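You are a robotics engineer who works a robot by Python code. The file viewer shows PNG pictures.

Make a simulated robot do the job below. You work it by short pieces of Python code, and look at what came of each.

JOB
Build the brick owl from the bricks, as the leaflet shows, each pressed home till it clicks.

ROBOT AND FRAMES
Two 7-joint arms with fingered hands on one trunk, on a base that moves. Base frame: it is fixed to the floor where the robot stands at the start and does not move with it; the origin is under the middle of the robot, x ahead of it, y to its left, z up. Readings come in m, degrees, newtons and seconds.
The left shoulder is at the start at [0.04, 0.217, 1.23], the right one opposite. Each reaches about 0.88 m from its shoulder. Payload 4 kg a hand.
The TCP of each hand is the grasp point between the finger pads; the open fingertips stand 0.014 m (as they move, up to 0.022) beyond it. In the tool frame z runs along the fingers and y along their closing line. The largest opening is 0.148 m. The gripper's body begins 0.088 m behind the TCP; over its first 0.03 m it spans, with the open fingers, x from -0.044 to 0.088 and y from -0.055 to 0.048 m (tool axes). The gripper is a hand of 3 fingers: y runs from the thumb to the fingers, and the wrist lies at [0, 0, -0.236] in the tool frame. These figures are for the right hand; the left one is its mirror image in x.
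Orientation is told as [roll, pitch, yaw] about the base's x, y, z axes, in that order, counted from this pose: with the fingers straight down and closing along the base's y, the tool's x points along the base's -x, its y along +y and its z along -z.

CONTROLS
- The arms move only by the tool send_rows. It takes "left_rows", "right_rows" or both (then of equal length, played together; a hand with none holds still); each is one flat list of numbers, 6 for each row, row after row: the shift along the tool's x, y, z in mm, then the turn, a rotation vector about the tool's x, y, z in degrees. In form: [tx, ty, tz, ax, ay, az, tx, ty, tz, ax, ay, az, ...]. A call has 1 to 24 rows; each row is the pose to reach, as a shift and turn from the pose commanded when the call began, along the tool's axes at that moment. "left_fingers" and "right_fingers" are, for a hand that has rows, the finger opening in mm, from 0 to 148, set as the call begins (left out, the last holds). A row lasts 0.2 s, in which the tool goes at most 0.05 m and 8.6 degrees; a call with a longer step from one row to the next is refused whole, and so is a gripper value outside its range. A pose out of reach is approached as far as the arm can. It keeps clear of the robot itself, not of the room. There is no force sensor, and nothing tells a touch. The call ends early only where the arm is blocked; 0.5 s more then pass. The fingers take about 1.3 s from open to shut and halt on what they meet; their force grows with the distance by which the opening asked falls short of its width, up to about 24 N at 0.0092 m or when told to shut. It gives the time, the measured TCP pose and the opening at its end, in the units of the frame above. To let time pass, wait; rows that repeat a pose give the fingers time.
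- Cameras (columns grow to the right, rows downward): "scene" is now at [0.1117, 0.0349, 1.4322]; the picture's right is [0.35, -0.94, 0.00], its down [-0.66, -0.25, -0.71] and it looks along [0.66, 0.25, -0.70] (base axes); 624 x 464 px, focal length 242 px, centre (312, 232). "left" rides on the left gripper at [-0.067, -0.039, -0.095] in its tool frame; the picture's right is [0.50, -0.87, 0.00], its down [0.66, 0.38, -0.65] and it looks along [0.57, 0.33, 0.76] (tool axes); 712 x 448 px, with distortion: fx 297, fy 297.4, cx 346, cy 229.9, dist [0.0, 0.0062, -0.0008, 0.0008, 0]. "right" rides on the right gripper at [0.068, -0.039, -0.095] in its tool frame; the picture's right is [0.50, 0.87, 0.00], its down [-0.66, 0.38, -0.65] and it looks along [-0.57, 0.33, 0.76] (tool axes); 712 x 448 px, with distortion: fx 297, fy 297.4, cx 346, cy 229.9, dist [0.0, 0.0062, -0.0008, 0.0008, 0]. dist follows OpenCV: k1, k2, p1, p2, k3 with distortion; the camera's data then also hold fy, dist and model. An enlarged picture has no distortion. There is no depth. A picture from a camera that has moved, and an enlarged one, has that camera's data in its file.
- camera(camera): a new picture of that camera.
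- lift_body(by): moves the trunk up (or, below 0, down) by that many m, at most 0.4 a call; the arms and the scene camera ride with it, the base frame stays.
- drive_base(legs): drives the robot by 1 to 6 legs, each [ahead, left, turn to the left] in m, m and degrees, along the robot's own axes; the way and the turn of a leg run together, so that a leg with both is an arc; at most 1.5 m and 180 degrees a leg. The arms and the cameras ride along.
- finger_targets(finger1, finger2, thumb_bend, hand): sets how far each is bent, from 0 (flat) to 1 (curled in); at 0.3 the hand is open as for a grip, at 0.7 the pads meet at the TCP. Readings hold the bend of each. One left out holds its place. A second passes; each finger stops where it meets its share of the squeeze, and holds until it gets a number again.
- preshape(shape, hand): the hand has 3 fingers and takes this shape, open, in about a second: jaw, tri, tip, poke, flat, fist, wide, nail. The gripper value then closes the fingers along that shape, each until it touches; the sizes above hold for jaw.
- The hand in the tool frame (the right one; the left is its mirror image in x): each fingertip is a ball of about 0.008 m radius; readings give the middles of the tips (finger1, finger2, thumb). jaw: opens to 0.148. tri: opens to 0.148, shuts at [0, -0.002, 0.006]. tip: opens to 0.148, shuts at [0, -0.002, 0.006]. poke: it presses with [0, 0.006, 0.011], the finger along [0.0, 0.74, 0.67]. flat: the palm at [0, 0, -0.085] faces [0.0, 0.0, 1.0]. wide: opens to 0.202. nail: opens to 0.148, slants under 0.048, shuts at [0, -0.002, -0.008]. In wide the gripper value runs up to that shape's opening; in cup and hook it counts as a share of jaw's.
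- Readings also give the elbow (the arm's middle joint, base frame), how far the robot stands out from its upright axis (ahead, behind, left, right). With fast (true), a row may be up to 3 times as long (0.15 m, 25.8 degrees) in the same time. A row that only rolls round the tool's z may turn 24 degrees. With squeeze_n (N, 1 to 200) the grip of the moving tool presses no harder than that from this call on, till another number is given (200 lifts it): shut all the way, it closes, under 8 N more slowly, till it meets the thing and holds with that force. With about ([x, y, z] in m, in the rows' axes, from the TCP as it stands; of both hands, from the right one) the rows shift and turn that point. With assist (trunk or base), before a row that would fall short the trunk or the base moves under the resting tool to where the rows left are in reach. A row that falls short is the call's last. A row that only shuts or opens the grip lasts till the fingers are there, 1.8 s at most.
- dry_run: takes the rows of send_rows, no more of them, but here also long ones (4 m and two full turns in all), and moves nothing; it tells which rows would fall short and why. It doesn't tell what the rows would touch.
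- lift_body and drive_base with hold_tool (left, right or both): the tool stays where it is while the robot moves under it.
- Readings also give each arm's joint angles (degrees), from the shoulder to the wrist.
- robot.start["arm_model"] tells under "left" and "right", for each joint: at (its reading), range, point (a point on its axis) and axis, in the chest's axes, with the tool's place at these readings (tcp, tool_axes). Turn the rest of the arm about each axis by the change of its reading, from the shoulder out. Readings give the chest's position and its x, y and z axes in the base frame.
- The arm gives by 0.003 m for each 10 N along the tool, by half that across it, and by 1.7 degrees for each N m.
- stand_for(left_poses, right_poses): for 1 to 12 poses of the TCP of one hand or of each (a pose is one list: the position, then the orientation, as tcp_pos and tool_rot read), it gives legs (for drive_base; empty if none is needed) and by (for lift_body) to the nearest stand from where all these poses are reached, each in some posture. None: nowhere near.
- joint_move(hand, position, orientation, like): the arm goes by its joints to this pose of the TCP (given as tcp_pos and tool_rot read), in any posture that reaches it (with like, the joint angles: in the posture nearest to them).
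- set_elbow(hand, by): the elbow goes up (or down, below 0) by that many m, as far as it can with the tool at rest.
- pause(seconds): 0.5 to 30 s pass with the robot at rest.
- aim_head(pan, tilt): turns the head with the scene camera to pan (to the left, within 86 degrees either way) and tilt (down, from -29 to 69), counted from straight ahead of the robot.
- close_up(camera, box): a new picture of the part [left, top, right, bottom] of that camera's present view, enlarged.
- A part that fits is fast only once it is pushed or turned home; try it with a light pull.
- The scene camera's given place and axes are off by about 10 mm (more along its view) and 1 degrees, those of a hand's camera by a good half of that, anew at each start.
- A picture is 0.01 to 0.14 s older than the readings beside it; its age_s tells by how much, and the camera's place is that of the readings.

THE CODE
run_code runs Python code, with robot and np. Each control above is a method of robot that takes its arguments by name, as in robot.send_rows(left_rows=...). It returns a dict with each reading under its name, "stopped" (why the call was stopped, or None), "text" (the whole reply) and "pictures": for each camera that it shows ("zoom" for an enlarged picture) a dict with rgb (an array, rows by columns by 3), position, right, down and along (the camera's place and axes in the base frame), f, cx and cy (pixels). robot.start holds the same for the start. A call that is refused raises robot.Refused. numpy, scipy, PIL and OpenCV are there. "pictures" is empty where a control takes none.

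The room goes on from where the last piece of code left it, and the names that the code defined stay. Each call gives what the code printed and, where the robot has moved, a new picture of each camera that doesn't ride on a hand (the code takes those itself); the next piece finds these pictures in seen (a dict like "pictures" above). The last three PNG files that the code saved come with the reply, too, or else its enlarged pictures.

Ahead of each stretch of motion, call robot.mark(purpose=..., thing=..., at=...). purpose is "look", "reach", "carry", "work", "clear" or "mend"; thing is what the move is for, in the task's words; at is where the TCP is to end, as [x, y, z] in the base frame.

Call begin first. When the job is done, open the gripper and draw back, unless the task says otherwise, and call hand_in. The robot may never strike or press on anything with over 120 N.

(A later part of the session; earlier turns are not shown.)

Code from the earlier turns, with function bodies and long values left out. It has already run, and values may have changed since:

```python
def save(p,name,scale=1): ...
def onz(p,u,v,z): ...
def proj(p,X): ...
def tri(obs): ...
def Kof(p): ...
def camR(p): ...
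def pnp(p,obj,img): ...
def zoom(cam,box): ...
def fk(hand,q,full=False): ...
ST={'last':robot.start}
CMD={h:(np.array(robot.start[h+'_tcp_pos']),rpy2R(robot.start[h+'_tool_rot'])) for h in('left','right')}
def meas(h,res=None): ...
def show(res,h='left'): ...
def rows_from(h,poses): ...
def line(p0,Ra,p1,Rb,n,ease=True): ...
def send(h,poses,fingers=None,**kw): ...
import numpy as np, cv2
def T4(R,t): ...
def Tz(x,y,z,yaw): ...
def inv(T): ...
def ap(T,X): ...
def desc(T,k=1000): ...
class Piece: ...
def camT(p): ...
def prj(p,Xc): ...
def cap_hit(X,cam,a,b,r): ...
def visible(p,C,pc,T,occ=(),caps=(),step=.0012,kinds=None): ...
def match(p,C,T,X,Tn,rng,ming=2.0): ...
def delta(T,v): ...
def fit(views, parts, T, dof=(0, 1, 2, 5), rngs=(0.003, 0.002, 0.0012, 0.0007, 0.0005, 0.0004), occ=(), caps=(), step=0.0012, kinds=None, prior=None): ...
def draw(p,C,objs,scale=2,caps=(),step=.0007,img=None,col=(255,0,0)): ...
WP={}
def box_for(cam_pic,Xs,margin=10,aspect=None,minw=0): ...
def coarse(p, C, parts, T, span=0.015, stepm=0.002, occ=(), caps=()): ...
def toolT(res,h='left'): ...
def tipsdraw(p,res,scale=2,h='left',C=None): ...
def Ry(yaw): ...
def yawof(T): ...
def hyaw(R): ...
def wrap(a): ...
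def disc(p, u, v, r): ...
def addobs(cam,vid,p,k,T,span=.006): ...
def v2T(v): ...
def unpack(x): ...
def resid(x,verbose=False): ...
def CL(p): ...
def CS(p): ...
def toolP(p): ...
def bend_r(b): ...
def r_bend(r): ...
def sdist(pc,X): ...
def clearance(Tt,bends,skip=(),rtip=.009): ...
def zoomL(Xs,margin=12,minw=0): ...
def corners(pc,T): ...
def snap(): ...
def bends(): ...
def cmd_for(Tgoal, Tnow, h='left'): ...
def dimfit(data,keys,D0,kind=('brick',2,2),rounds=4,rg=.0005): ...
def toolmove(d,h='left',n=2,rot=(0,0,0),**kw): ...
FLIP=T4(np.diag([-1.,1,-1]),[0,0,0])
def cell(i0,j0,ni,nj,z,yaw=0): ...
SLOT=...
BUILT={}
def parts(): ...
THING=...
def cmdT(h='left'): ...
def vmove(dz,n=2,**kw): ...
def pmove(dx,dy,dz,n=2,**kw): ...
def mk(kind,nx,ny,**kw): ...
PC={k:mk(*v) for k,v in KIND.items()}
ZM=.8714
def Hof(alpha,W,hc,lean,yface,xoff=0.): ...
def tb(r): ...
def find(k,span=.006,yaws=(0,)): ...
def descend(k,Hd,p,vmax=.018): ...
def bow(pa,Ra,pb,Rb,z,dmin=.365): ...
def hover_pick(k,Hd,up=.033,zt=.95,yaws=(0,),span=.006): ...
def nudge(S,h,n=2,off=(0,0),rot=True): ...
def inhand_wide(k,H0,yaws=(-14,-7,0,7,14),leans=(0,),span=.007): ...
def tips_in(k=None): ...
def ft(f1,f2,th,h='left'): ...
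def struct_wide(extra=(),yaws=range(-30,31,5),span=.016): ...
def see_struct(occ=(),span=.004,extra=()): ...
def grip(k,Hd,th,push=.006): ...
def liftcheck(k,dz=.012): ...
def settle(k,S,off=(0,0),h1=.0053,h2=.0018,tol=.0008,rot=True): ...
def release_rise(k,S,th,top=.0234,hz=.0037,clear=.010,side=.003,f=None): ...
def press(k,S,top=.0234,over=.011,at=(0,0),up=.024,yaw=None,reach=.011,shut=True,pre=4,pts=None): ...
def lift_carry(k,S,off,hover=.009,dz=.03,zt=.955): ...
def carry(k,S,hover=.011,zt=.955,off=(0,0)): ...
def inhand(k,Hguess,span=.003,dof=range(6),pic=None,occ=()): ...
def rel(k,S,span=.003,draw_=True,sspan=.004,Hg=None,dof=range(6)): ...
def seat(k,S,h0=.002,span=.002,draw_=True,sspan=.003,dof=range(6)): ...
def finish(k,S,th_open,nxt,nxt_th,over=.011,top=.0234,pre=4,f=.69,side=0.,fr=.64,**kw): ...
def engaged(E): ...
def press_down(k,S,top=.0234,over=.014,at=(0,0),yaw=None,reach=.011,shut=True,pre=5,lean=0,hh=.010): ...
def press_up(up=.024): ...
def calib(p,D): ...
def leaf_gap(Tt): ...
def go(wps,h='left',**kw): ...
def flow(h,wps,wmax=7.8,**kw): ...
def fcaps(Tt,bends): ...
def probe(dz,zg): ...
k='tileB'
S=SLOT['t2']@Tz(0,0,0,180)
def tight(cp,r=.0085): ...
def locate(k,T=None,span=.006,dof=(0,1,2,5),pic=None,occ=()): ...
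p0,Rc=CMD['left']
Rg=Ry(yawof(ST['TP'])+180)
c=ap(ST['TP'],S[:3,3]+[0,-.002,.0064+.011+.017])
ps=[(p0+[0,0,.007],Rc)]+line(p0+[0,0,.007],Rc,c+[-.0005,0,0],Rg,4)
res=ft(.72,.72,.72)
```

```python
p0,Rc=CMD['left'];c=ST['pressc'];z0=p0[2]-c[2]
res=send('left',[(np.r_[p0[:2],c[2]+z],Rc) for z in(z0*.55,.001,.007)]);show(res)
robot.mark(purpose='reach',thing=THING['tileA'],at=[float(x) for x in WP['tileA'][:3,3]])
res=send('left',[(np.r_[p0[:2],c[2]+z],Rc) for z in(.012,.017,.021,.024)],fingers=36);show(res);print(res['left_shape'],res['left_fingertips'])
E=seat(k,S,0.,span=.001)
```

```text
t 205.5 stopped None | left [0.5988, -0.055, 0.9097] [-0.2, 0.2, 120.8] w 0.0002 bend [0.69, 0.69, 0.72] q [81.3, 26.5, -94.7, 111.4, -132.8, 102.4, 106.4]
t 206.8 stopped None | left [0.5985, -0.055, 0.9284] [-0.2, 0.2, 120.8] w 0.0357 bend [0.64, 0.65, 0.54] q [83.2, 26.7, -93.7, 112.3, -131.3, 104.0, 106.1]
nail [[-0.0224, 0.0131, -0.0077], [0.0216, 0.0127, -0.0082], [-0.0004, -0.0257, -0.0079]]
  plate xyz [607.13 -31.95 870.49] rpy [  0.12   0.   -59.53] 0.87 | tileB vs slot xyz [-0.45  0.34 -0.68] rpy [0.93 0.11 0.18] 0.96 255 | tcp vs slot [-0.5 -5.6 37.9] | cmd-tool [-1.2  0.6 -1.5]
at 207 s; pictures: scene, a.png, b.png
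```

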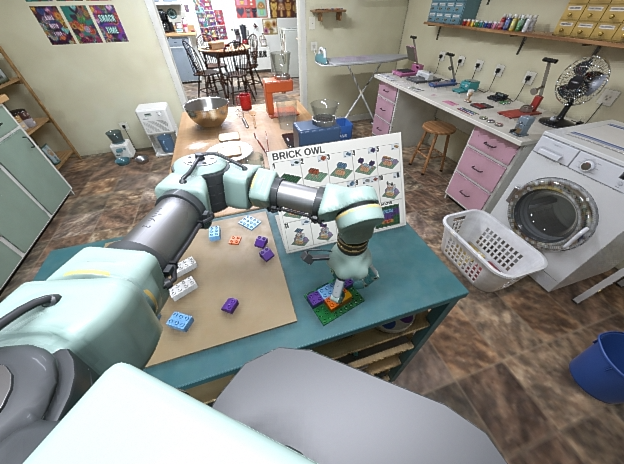

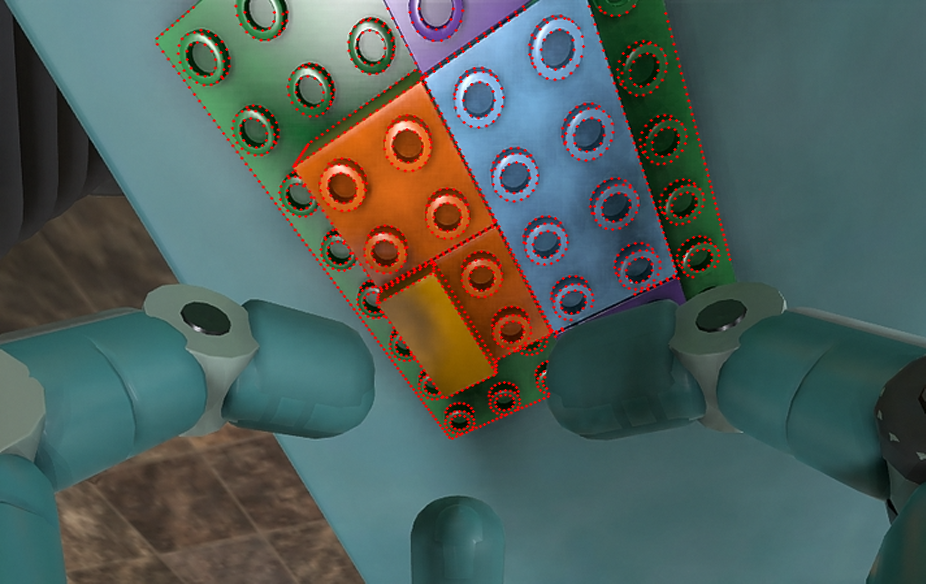

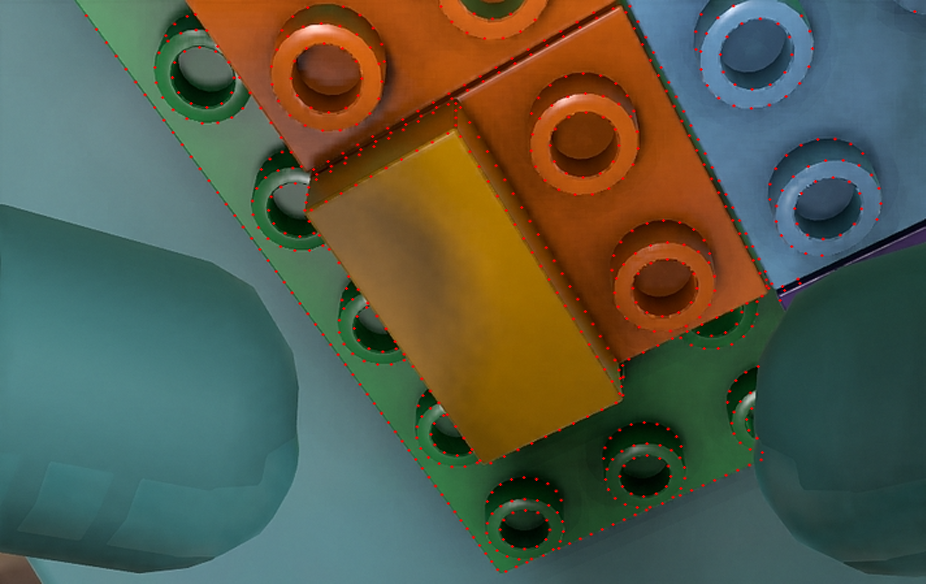

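```python
BUILT[k]=S.copy();k='tileA'
if yawof(WP[k])<0: WP[k]=WP[k]@Tz(0,0,0,180)
def Hnail(delta,y=-.0045,z=-.0035,x=0.): return T4(FLIP[:3,:3],[x,y,z])@Tz(0,0,0,delta)
for dl in (0,5,10,15,20):
    G=WP[k]@inv(Hnail(dl));print(dl,round(hyaw(G[:3,:3]),1),clearance(G,bends(),skip=(k,),rtip=.010))
Hd=Hnail(10)
p=hover_pick(k,Hd,up=.040,zt=.95,span=.006)
save(ST['lpic']['rgb'],'b.png')
```

```text
0 100.0 {'blk2': np.float64(-1.0)}
5 95.0 {'blk2': np.float64(3.1), 'slopeA': np.float64(12.9)}
10 90.0 {'blk2': np.float64(7.0), 'slopeA': np.float64(10.6)}
15 85.0 {'slopeA': np.float64(8.1), 'blk2': np.float64(10.9)}
20 80.0 {'slopeA': np.float64(5.5), 'blk2': np.float64(14.7)}
hand yaw 90.0 {'blk2': np.float64(7.0), 'tileA': np.float64(7.6), 'slopeA': np.float64(12.6)}
t 211.3 stopped None | left [0.7415, 0.508, 0.9079] [-0.1, -0.1, 90.4] w 0.0358 bend [0.64, 0.65, 0.54] q [85.4, 86.6, -101.9, 77.9, -112.4, 87.6, -12.5]
elbow [0.4685, 0.5379, 1.2189]
tileA xyz [745.66 507.11 871.17] rpy [ 0.   0.  99.8] 0.72 0.035 357 moved [-1.6  0.8 -0.2] cmd-tool [ 0.7 -0.5  0.4]
at 211 s; pictures: scene, a.png, b.png
```

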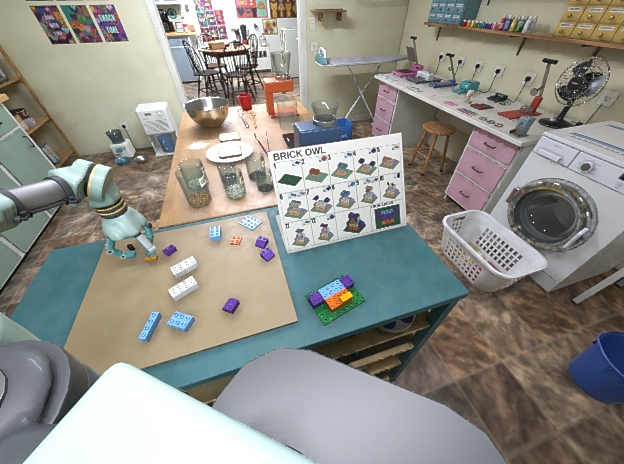

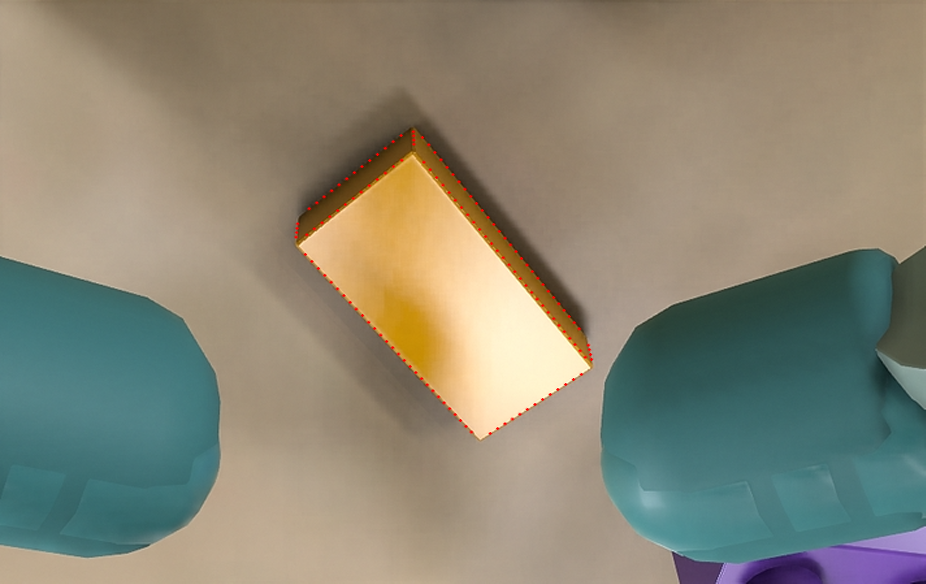

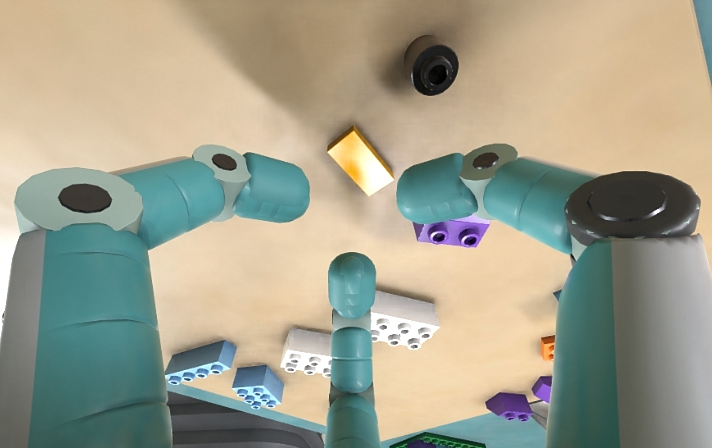

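```python
base=ST['lpic'];C=CL(base)
def ray_to(u,v,z,p=None):
    p=p or ST['lpic'];C=CL(p);d=C[:3,:3]@np.array([(u-p['cx'])/p['f'],(v-p['cy'])/p.get('fy',p['f']),1]);o=C[:3,3];return o+d*(z-o[2])/d[2]
print('black top at',ray_to(436,73,ZM+.0192+.002), desc(WP['blk1']),desc(WP['blk2']))
for q in ('blk2',):
    X=ray_to(436,73,ZM+.021);T0=Tz(X[0],X[1],ZM,0)
    T,inf,pp=locate(q,T0,span=.004);print(q,desc(T),inf['inl'],inf['n']);save(draw(pp,CL(pp),[(PC[q],T)],step=.001,scale=1.3),'a.png');Tb2=T
T,inf,pp=locate('slopeA',span=.004);print('slopeA',desc(T),inf['inl'],inf['n'],desc(WP['slopeA']));save(draw(pp,CL(pp),[(PC['slopeA'],T)],step=.001,scale=1.3),'b.png')
save(zoom('scene',[100,215,190,282])['rgb'],'c.png')
```

```text
black top at [0.7865 0.5334 0.8926] xyz [789.04 585.01 871.4 ] rpy [0. 0. 0.] xyz [791.19 533.01 871.4 ] rpy [0. 0. 0.]
blk2 xyz [786.35 533.36 871.77] rpy [0. 0. 0.] 0.95 153
slopeA xyz [775.37 464.88 871.89] rpy [ 0.    0.   52.54] 0.97 163 xyz [777.44 464.09 871.4 ] rpy [ 0.    0.   51.67]
at 211 s; pictures: a.png, b.png, c.png
```

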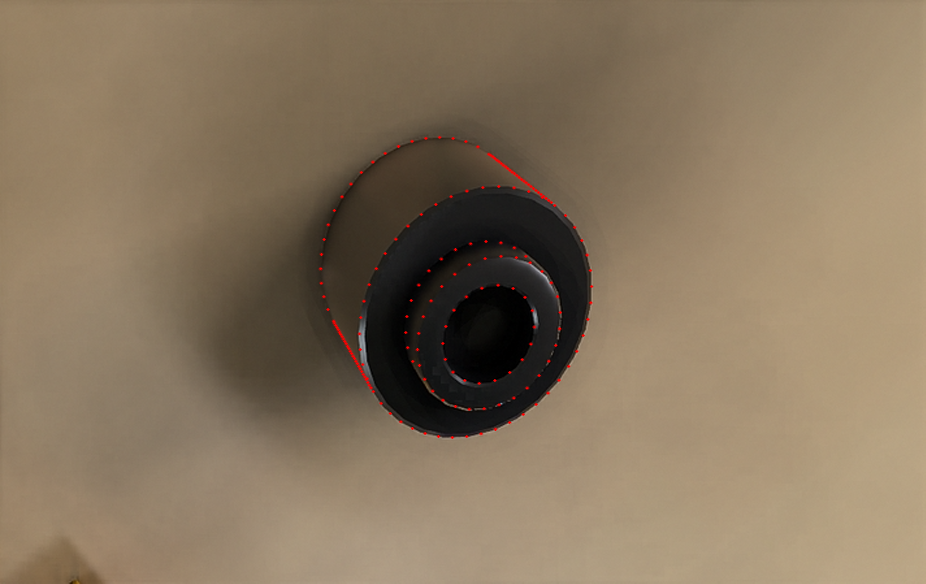

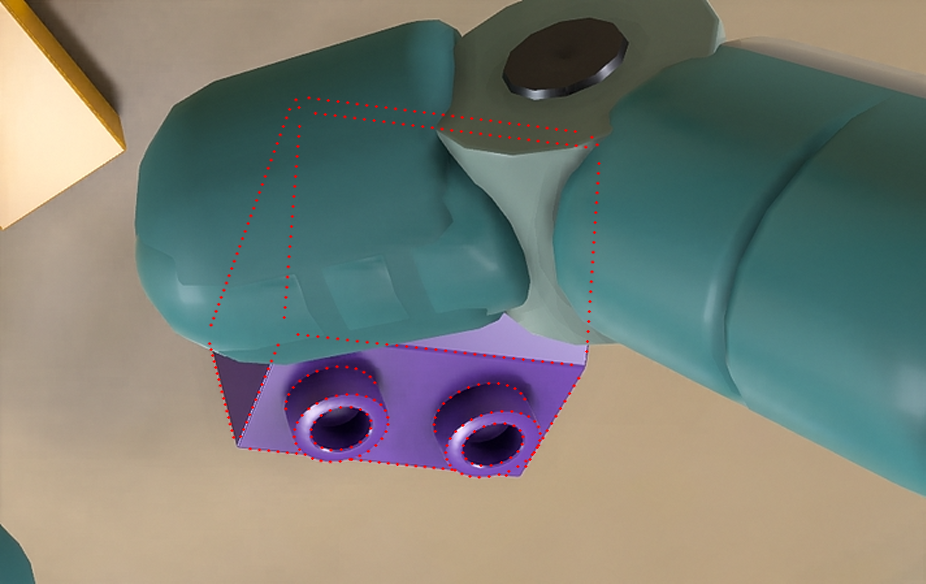

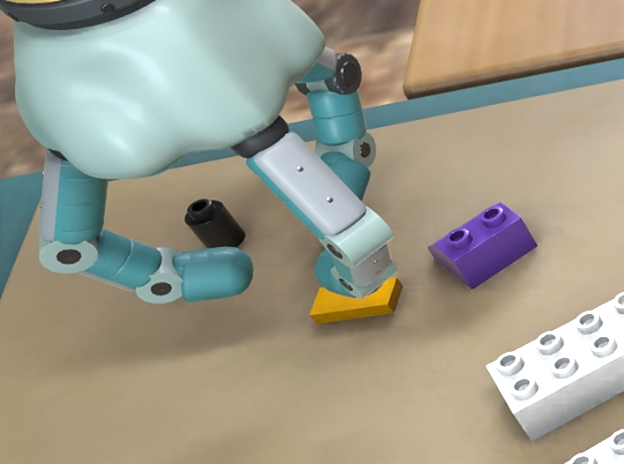

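```python
WP['blk2']=Tb2;WP['slopeA']=T
z=zoom('scene',[100,215,190,282])
save(draw(z,CS(z),[(PC[q],WP[q]) for q in('blk1','blk2','tileA','slopeA')],step=.002,scale=1.4),'a.png')
for dl in (5,10,12,15,20):
    G=WP[k]@inv(Hnail(dl));print(dl,round(hyaw(G[:3,:3]),1),clearance(G,bends(),rtip=.0105))
```

```text
5 94.8 {'blk2': np.float64(3.2), 'tileA': np.float64(5.3), 'slopeA': np.float64(12.3)}
10 89.8 {'tileA': np.float64(5.1), 'blk2': np.float64(7.0), 'slopeA': np.float64(10.0)}
12 87.8 {'tileA': np.float64(5.1), 'blk2': np.float64(8.6), 'slopeA': np.float64(9.0)}
15 84.8 {'tileA': np.float64(5.2), 'slopeA': np.float64(7.6), 'blk2': np.float64(10.9)}
20 79.8 {'slopeA': np.float64(5.0), 'tileA': np.float64(5.6), 'blk2': np.float64(14.4)}
at 211 s; pictures: a.png
```

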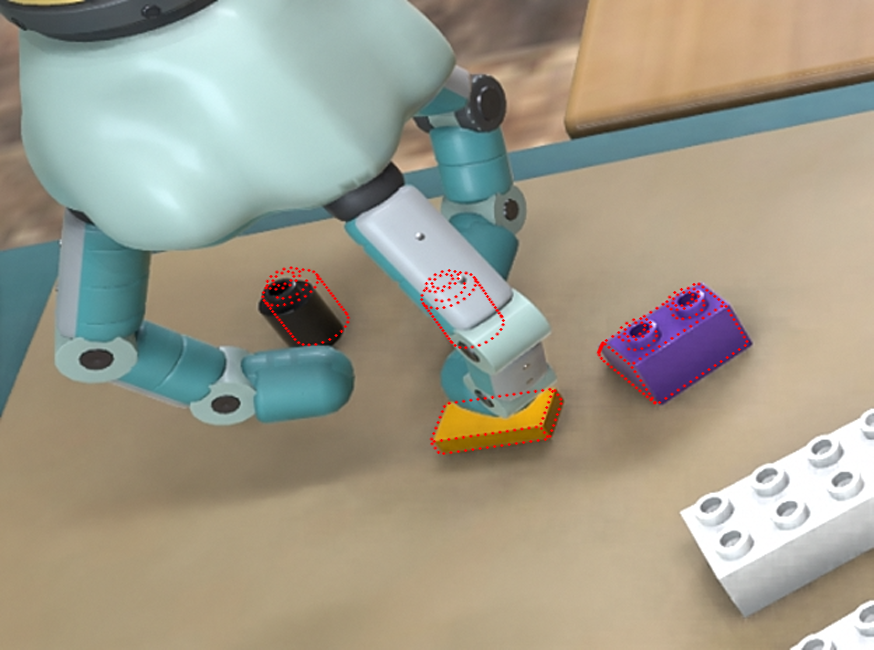

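```python
Hd=Hnail(9,z=-.0052)
descend(k,Hd,p,vmax=.016)
p0,Rc=CMD['left']
res=send('left',[(p0,Rc)],fingers=12,squeeze_n=6);show(res);print(res['left_fingertips'])
snap();H,inf,p=inhand(k,Hnail(2),span=.004,dof=range(6));ST['H']=H;tips_in()
print('cmd-tool',np.round((CMD['left'][0]-toolP(p)[:3,3])*1e3,1))
save(draw(p,CL(p),[(PC[k],toolP(p)@H)],step=.001,scale=1.3),'b.png')
```

```text
clear {'blk2': np.float64(6.3), 'tileA': np.float64(7.7), 'slopeA': np.float64(12.9)}
t 212.7 stopped None | left [0.7417, 0.5061, 0.8684] [0.0, 0.1, 90.9] w 0.0361 bend [0.65, 0.65, 0.54] q [79.8, 84.3, -103.5, 75.1, -106.9, 78.8, -9.8]
t 213.5 stopped None | left [0.7418, 0.5064, 0.8683] [0.0, 0.1, 90.9] w 0.0192 bend [0.72, 0.71, 0.58] q [79.7, 84.3, -103.5, 75.1, -106.9, 78.7, -9.8]
[[-0.0126, 0.0075, -0.0099], [0.0139, 0.0094, -0.0088], [0.0, -0.0168, -0.0092]]
tileA in tool [ 0.74 -7.65 -7.55] lean x,y [7.96 6.33] yaw 3.88 0.3 0.074 236
tips in piece [[14.5, 14.1, 2.1], [-11.7, 17.4, 4.9], [0.3, -9.3, 0.5]]
cmd-tool [ 0.1  0.3 -0.7]
at 214 s; pictures: scene, b.png
```

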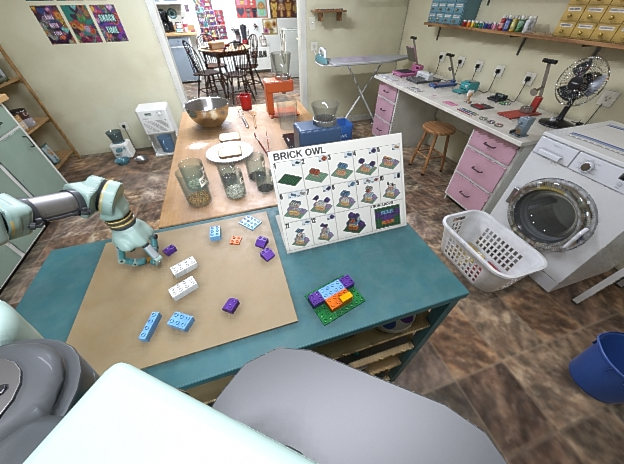

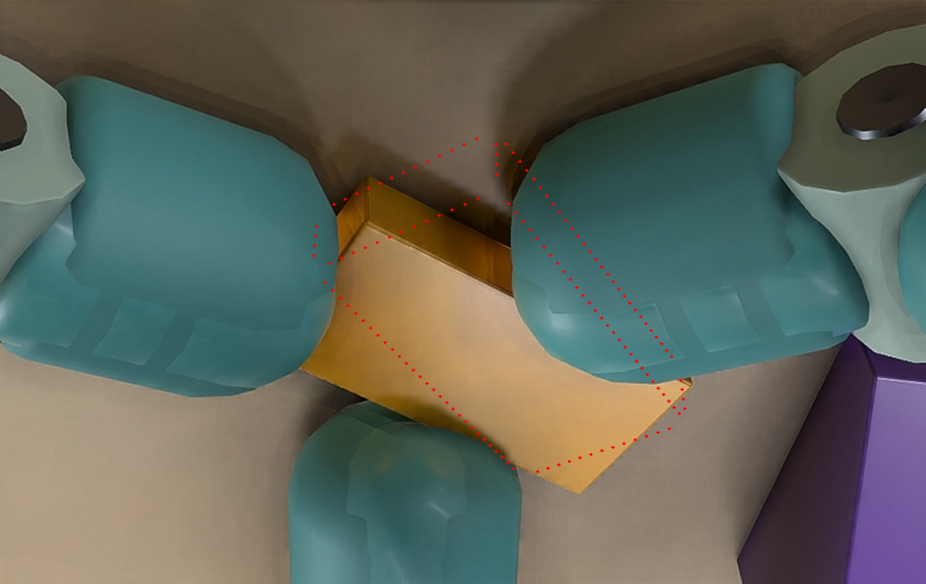

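```python
best=None
for dl in (25,30,35,40):
    for x,y in ((.006,-.002),(.007,-.004),(.004,0)):
        Hh,inf,p=inhand(k,Hnail(dl,y=y,x=x,z=-.003),span=.004,dof=(0,1,2,5),pic=p)
        if best is None or inf['inl']>best[1]['inl']: best=(Hh,inf)
H,inf,p=inhand(k,best[0],span=0,pic=p);ST['H']=H;tips_in()
save(draw(p,CL(p),[(PC[k],toolP(p)@H)],step=.001,scale=1.3),'b.png')
```

```text
tileA in tool [ 4.39 -3.11 -4.64] lean x,y [-0.  0.] yaw 28.54 0.83 0.033 207
tileA in tool [ 4.39 -3.11 -4.64] lean x,y [-0.  0.] yaw 28.54 0.83 0.033 207
tileA in tool [ 4.39 -3.11 -4.64] lean x,y [-0.  0.] yaw 28.54 0.83 0.033 207
tileA in tool [ 4.39 -3.11 -4.65] lean x,y [ 0. -0.] yaw 28.54 0.83 0.033 207
tileA in tool [ 4.39 -3.11 -4.65] lean x,y [ 0. -0.] yaw 28.54 0.83 0.033 207
tileA in tool [ 4.39 -3.11 -4.65] lean x,y [ 0. -0.] yaw 28.54 0.83 0.033 207
tileA in tool [ 4.39 -3.11 -4.65] lean x,y [ 0. -0.] yaw 28.54 0.83 0.033 207
tileA in tool [ 4.35 -3.12 -4.68] lean x,y [ 0. -0.] yaw 28.58 0.84 0.033 207
tileA in tool [ 4.39 -3.11 -4.65] lean x,y [ 0. -0.] yaw 28.54 0.83 0.033 207
tileA in tool [ 4.33 -3.13 -4.7 ] lean x,y [ 0. -0.] yaw 28.6 0.84 0.031 207
tileA in tool [ 4.33 -3.13 -4.7 ] lean x,y [ 0. -0.] yaw 28.6 0.84 0.031 207
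tileA in tool [ 4.33 -3.13 -4.7 ] lean x,y [ 0. -0.] yaw 28.6 0.84 0.031 207
tileA in tool [ 4.31 -3.18 -4.79] lean x,y [ 0.79 -0.33] yaw 28.01 0.84 0.038 206
tips in piece [[20.0, 1.5, 4.8], [-2.5, 15.6, 4.1], [-2.5, -14.1, 4.4]]
at 214 s; pictures: b.png
```

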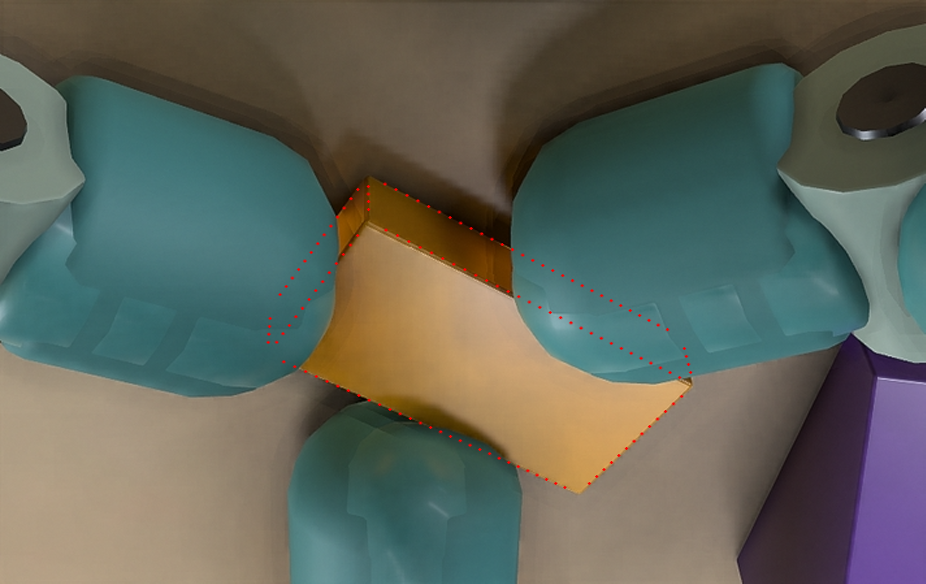

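```python
S=SLOT['t1']@Tz(0,0,0,180)
robot.mark(purpose='carry',thing=THING[k],at=[float(x) for x in (ST['TP']@S@inv(ST['H']))[:3,3]])
res=vmove(.022,n=3);print(res['left_fingertips'])
snap();H,inf,p=inhand(k,ST['H'],span=.004)
save(draw(p,CL(p),[(PC[k],toolP(p)@H)],step=.001,scale=1.3),'b.png')
save(ST['lpic']['rgb'],'a.png')
```

```text
cmd z 888.4 t 214.6 stopped None | left [0.7425, 0.5082, 0.888] [0.0, 0.1, 90.9] w 0.0184 bend [0.72, 0.71, 0.58] q [82.0, 85.5, -102.0, 76.5, -109.7, 83.3, -11.0]
[[-0.0126, 0.0075, -0.0099], [0.0139, 0.0094, -0.0088], [0.0, -0.0168, -0.0092]]
tileA in tool [ 5.12 -2.87 -3.07] lean x,y [-4.94  3.55] yaw 28.84 0.84 0.026 206
at 215 s; pictures: scene, b.png, a.png
```

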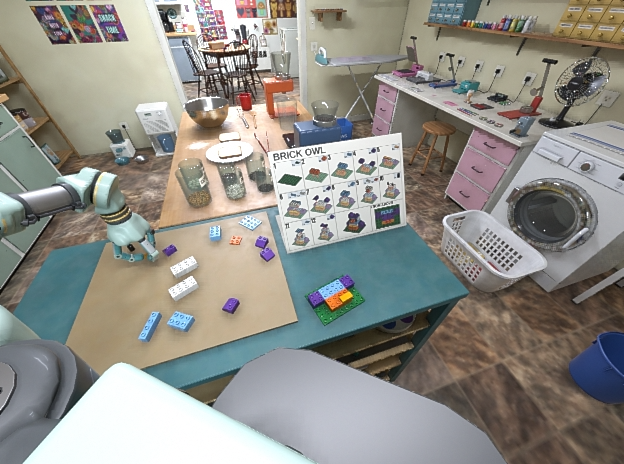

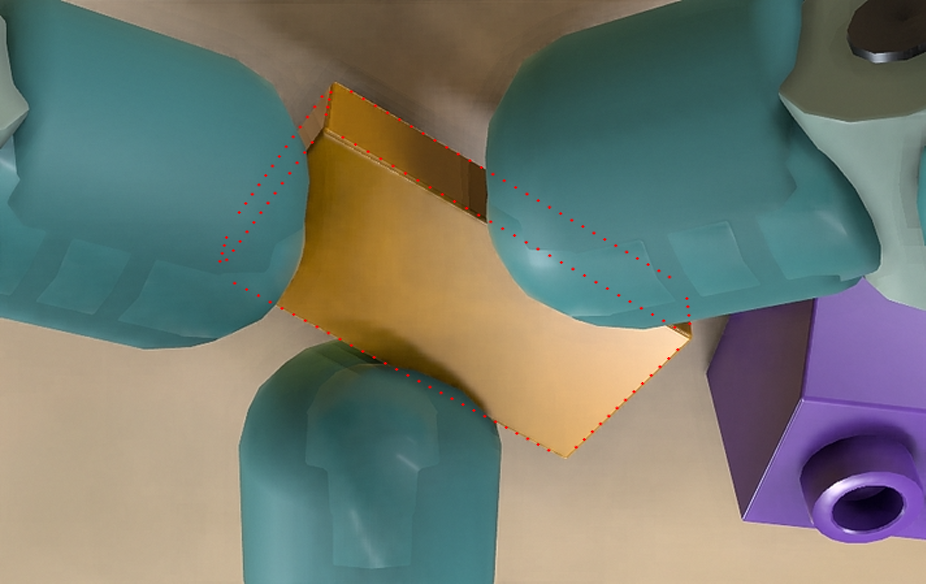

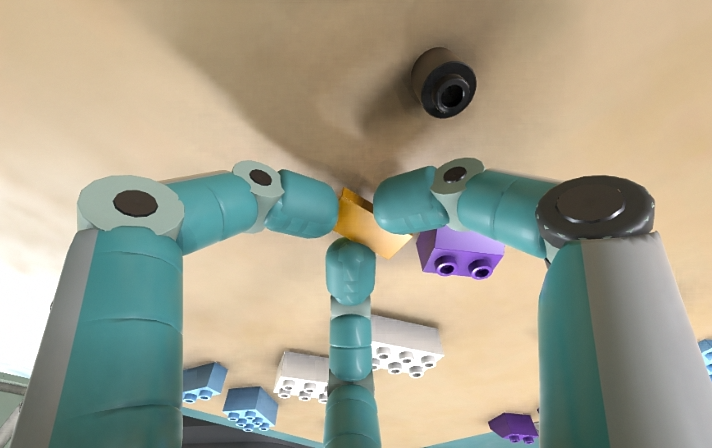

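```python
ST['H']=H;tips_in()
ST['last']=robot.pause(seconds=1.0);print(ST['last']['left_fingertips'])
snap();H,inf,p=inhand(k,ST['H'],span=.002)
save(draw(p,CL(p),[(PC[k],toolP(p)@H)],step=.001,scale=1.3),'b.png')
```

```text
tips in piece [[19.7, 0.4, 9.0], [-2.4, 14.9, 5.7], [-2.9, -14.7, 5.7]]
[[-0.0126, 0.0075, -0.0099], [0.0139, 0.0094, -0.0088], [0.0, -0.0168, -0.0092]]
tileA in tool [ 4.92 -3.14 -3.57] lean x,y [-4.83  4.13] yaw 29.76 0.89 0.034 206
at 216 s; pictures: scene, b.png
```

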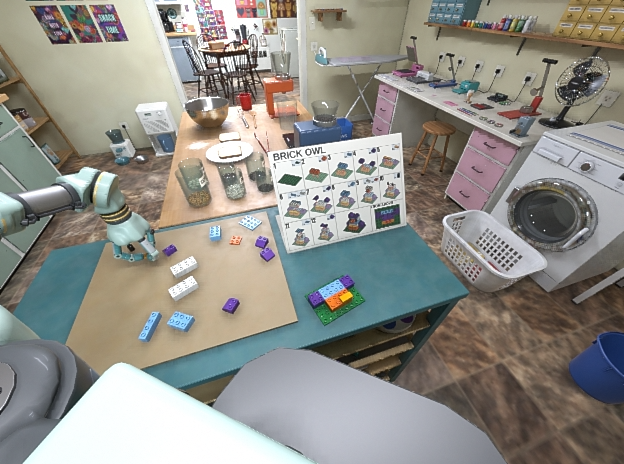

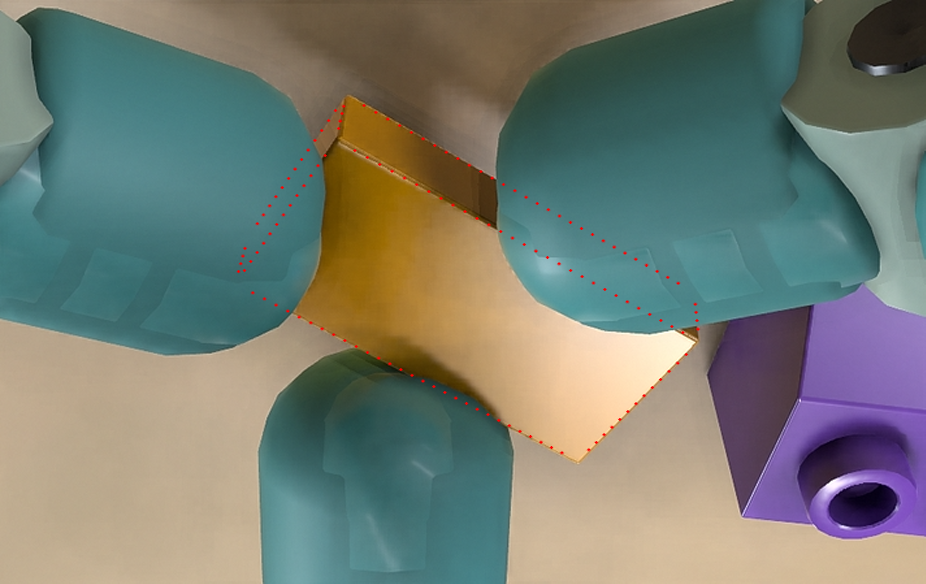

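```python
ST['H']=H
carry(k,S,hover=.011,zt=.945,off=(-.001,0))
E=rel(k,S,span=.002,sspan=.004);tips_in()
```

```text
t 220.3 stopped None | left [0.5745, -0.0245, 0.8974] [4.0, -4.9, 90.7] w 0.0181 bend [0.72, 0.71, 0.58] q [77.8, 27.7, -93.5, 113.6, -133.1, 108.5, 74.5]
elbow [0.6458, 0.2308, 1.1571]
tileA in tool [ 5.28 -3.55 -3.47] lean x,y [-7.67  3.19] yaw 29.56 0.87 0.011 207
  plate xyz [607.95 -30.82 867.31] rpy [  0.37  -0.01 -59.41] 0.84 | piece vs slot xyz [-0.07  1.97 11.56] rpy [2.28 1.88 0.02] | cmd-tool [0.4 0.6 1.1]
tips in piece [[19.9, 1.0, 9.4], [-1.9, 15.6, 4.8], [-2.7, -14.0, 5.6]]
at 220 s; pictures: scene, a.png, b.png
```

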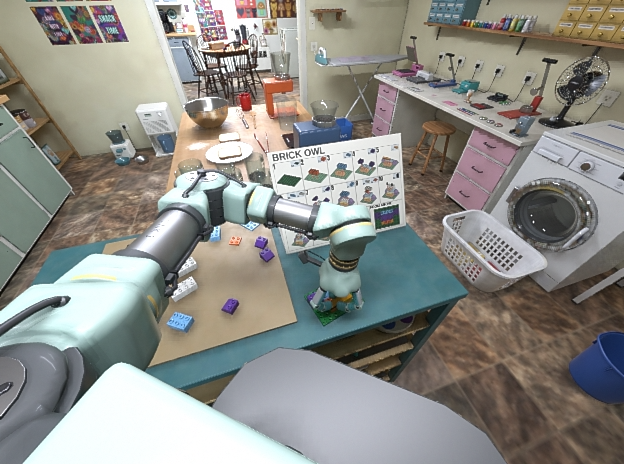

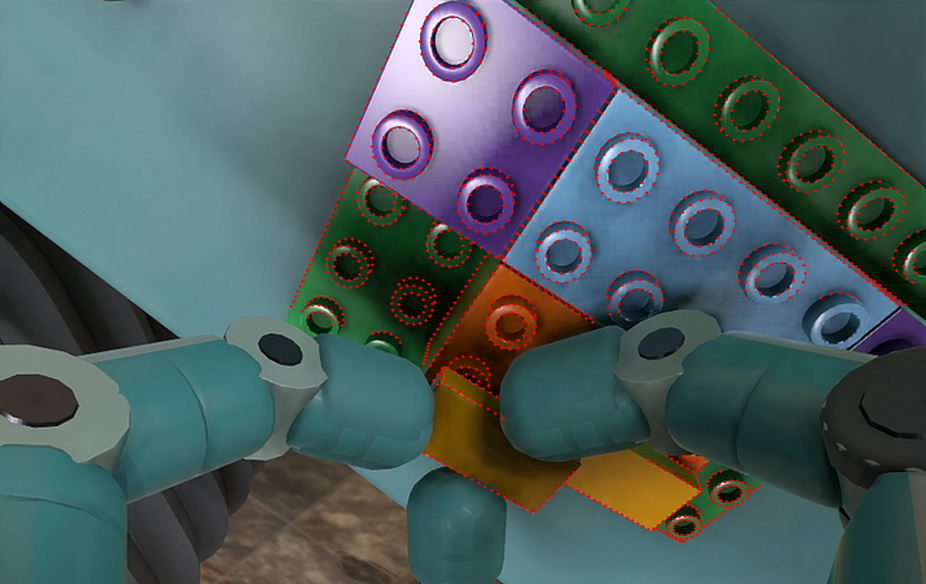

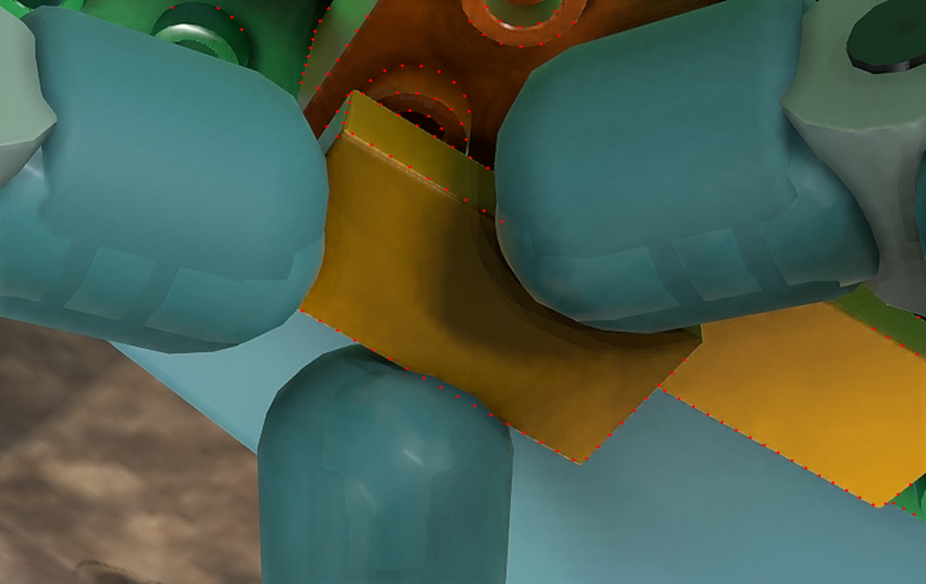

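```python
nudge(S,.0072,off=(-.0004,.0002));E=rel(k,S,span=.001,sspan=.002);tips_in()
```

```text
t 221.2 stopped None | left [0.5757, -0.0226, 0.8929] [2.9, -7.7, 90.8] w 0.0181 bend [0.72, 0.71, 0.58] q [78.6, 26.1, -95.4, 112.2, -133.9, 110.0, 74.5]
tileA in tool [ 5.32 -3.52 -3.4 ] lean x,y [-7.7   3.17] yaw 29.55 0.87 0.018 210
  plate xyz [607.73 -31.28 868.23] rpy [  0.3   -0.11 -59.47] 0.83 | piece vs slot xyz [ 0.41 -1.15  6.31] rpy [ 0.13  0.14 -0.02] | cmd-tool [-0.2  0.4  1. ]
tips in piece [[20.3, 0.8, 8.5], [-1.9, 15.6, 4.9], [-2.7, -14.1, 5.7]]
at 221 s; pictures: scene, a.png, b.png
```

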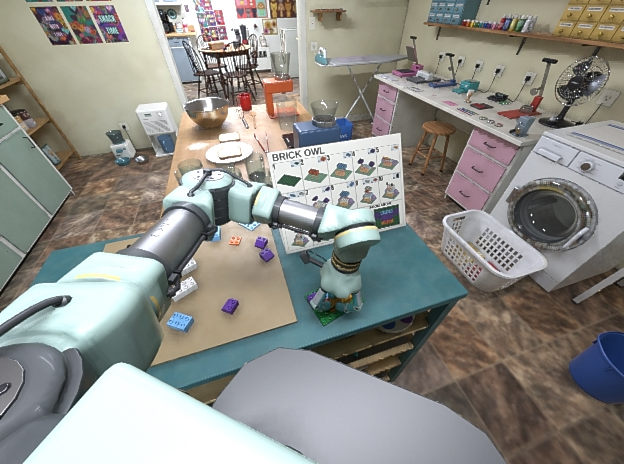

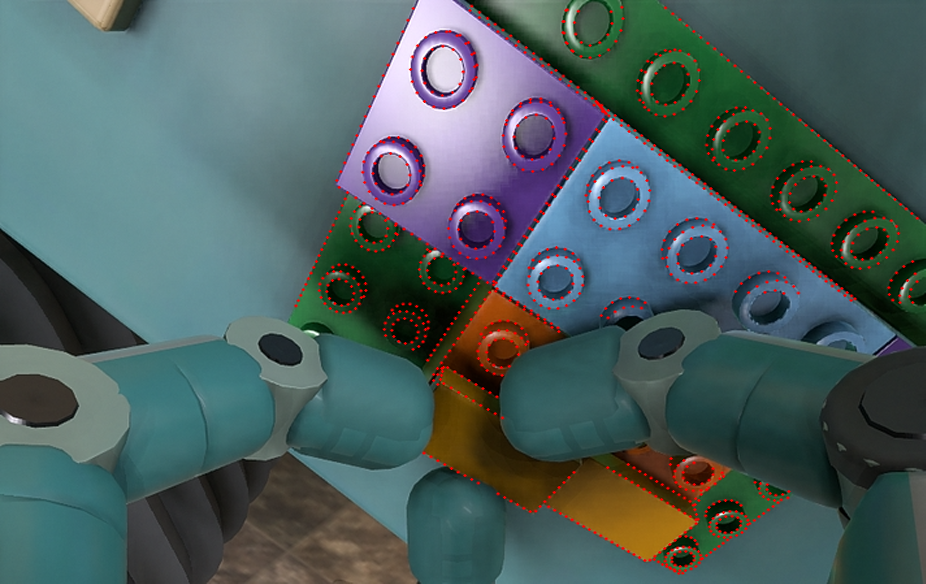

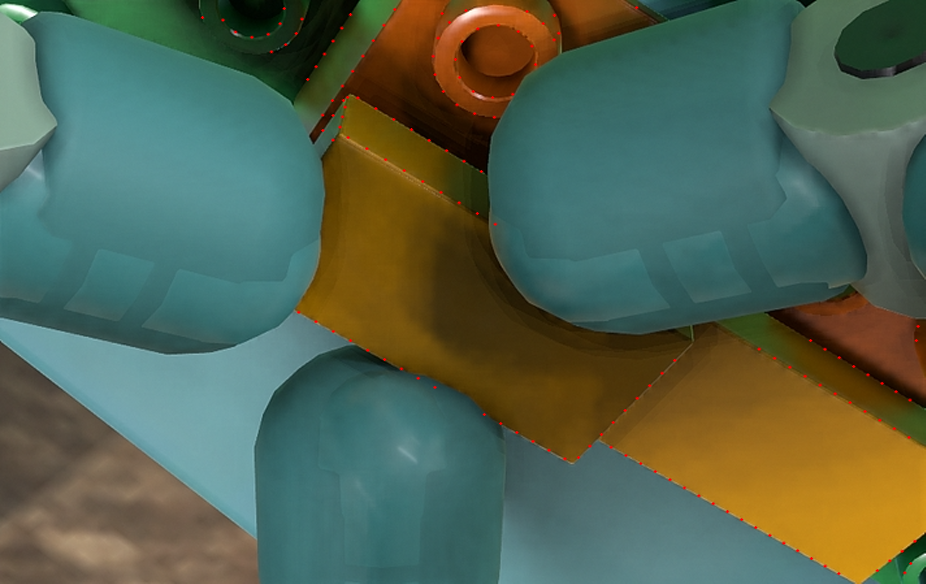

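```python
nudge(S,.0050,off=(-.0002,0),rot=False);E=rel(k,S,span=.001,sspan=.002,draw_=False)
if np.abs(E[:2,3]).max()<.0005:
    robot.mark(purpose='work',thing=THING[k],at=[float(x) for x in CMD['left'][0]-[0,0,.003]])
    nudge(S,.0025,rot=False);E=rel(k,S,span=.001,sspan=.002)
tips_in()
```

```text
t 222.2 stopped None | left [0.5749, -0.0235, 0.8916] [2.9, -7.6, 90.8] w 0.0185 bend [0.72, 0.71, 0.58] q [78.4, 26.0, -95.5, 112.1, -134.1, 109.8, 74.6]
tileA in tool [ 5.36 -3.53 -3.41] lean x,y [-6.38  2.42] yaw 28.6 0.85 0.02 220
  plate xyz [607.91 -31.34 869.79] rpy [  0.29  -0.17 -59.51] 0.83 | piece vs slot xyz [ 0.3  -0.78  4.67] rpy [ 0.1  -1.37 -0.93] | cmd-tool [-1.  -0.1 -0.2]
tips in piece [[21.0, 1.7, 9.5], [-1.9, 15.5, 4.9], [-2.3, -14.1, 5.8]]
at 222 s; pictures: scene, 636_zoom.png, 637_zoom.png
```

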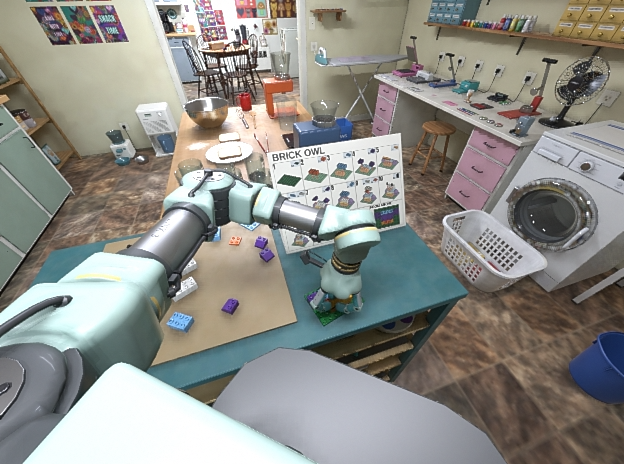

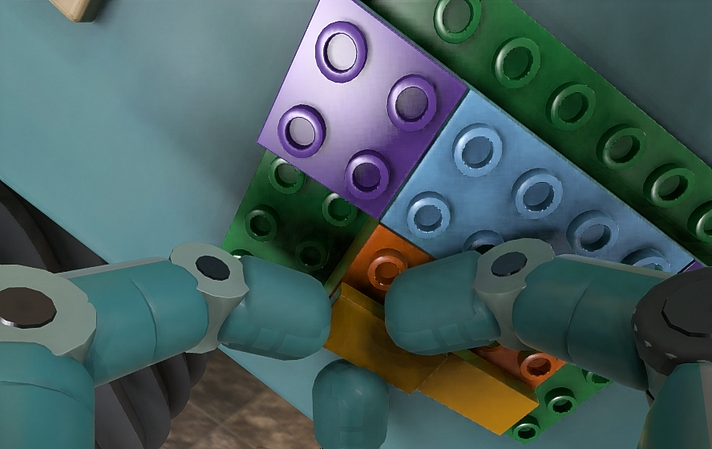

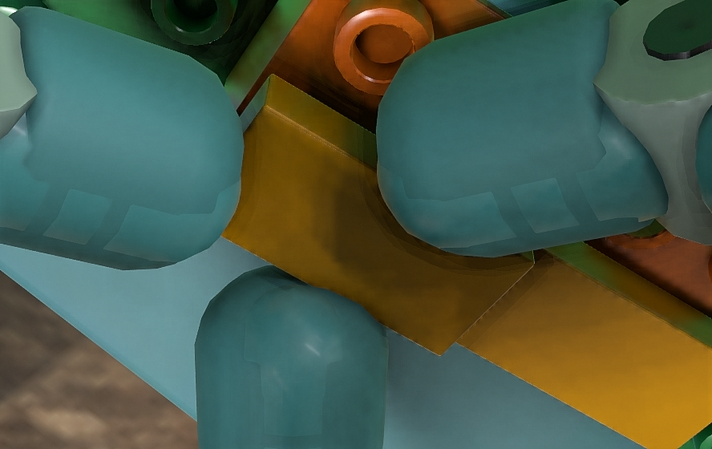

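```python
p0,Rc=CMD['left'];d=ST['TP'][:3,:3]@np.array([.0001,-.0008,0])
robot.mark(purpose='work',thing=THING[k],at=[float(x) for x in p0+d-[0,0,.002]])
res=send('left',[(p0+d+[0,0,.0001],Rc),(p0+d+[0,0,-.0006],Rc),(p0+d+[0,0,-.0020],Rc)]);show(res)
E=rel(k,S,span=.001,sspan=.002);tips_in()
```

```text
t 223.5 stopped None | left [0.5748, -0.0227, 0.8891] [2.9, -7.6, 90.8] w 0.0186 bend [0.72, 0.71, 0.58] q [78.2, 25.9, -95.6, 112.0, -134.3, 109.7, 74.7]
tileA in tool [ 5.36 -3.51 -3.53] lean x,y [-5.61  4.08] yaw 29.2 0.88 0.023 206
  plate xyz [606.7  -32.36 869.13] rpy [  0.14  -0.06 -59.57] 0.81 | piece vs slot xyz [-0.02 -0.01  3.1 ] rpy [-1.76 -1.16 -0.17] | cmd-tool [-0.   1.1  0.1]
tips in piece [[19.8, 0.2, 9.5], [-1.8, 15.4, 5.3], [-2.5, -14.3, 5.2]]
at 223 s; pictures: scene, a.png, b.png
```

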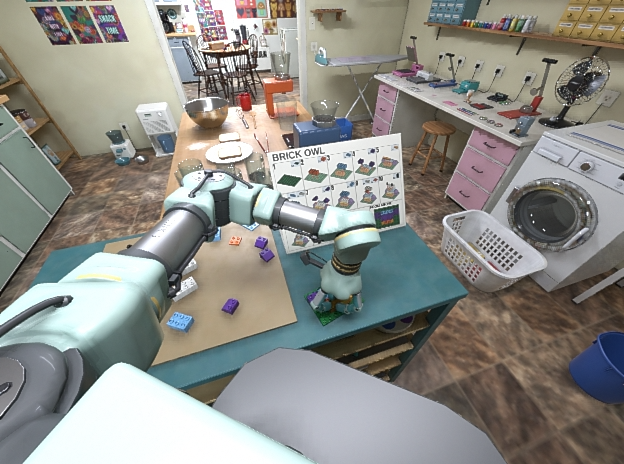

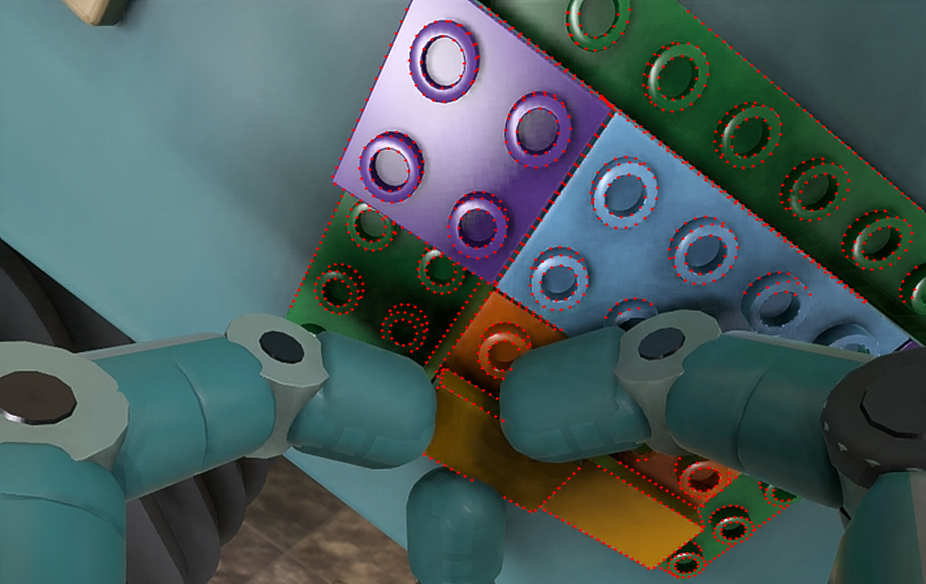

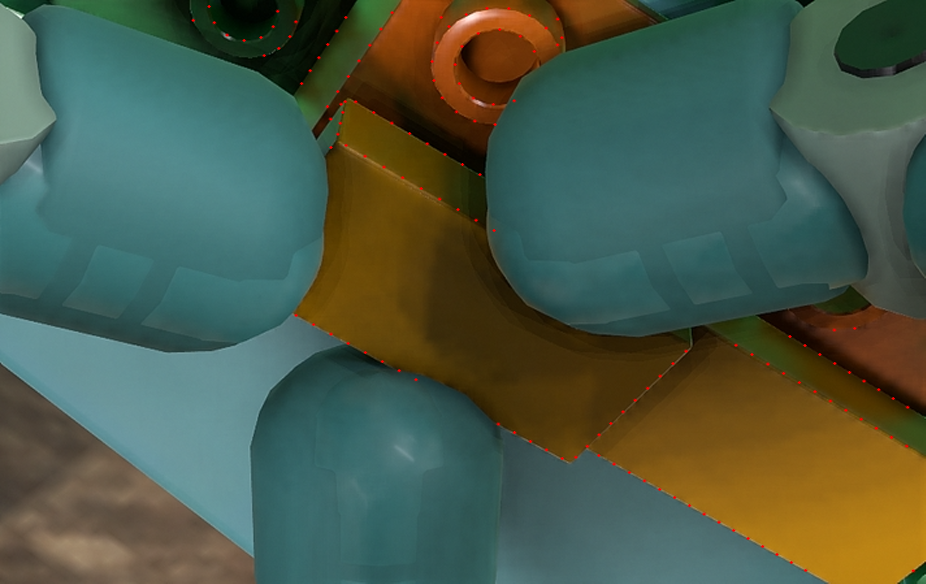

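```python
p0,Rc=CMD['left'];Rg=Ry(yawof(ST['TP'])+180)
res=send('left',[(p0,Rc)],fingers=36,squeeze_n=200);show(res)
c=ap(ST['TP'],S[:3,3]+[0,.004,.0064+.011+.013])
ps=[(p0+[0,0,.006],Rc),(p0+[0,0,.015],Rc)]+line(p0+[0,0,.015],Rc,c+[-.0005,0,0],Rg,4)
res=send('left',ps);show(res)
E=seat(k,S,.0035,span=.002)
```

```text
t 225.1 stopped None | left [0.5747, -0.0239, 0.8898] [2.8, -7.5, 90.7] w 0.0377 bend [0.65, 0.65, 0.52] q [78.3, 25.9, -95.6, 112.2, -134.3, 109.7, 74.8]
Traceback (most recent call last):
  File "code111", line 5, in <module>
    res=send('left',ps);show(res)
  File "code7", line 23, in send
    res=robot.send_rows(**a,**kw); ST['last']=res
Refused: row 4 steps farther than a row can; nothing moved
at 225 s; pictures: scene
```

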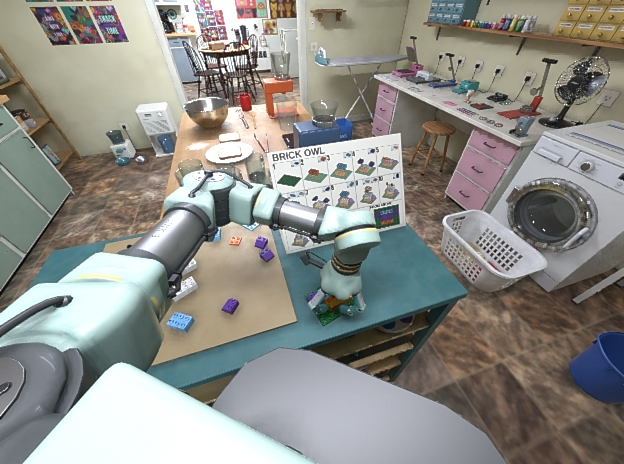

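```python
ps=[(p0+[0,0,.006],Rc),(p0+[0,0,.015],Rc)]+line(p0+[0,0,.015],Rc,c+[-.0005,0,0],Rg,5)
res=send('left',ps);show(res)
E=seat(k,S,.0035,span=.002)
```

```text
t 227.1 stopped None | left [0.5809, -0.0272, 0.9186] [0.1, -0.1, 120.6] w 0.0358 bend [0.65, 0.65, 0.54] q [75.3, 30.2, -86.5, 118.6, -140.2, 113.2, 103.0]
  plate xyz [607.56 -31.87 869.33] rpy [  0.06  -0.1  -59.29] 0.89 | tileA vs slot xyz [ 0.4  -0.06  3.84] rpy [ 1.9  -1.79 -0.35] 0.97 357 | tcp vs slot [-0.4 -3.4 29.9] | cmd-tool [-0.9  0.3  0.5]
at 227 s; pictures: scene, a.png, b.png
```

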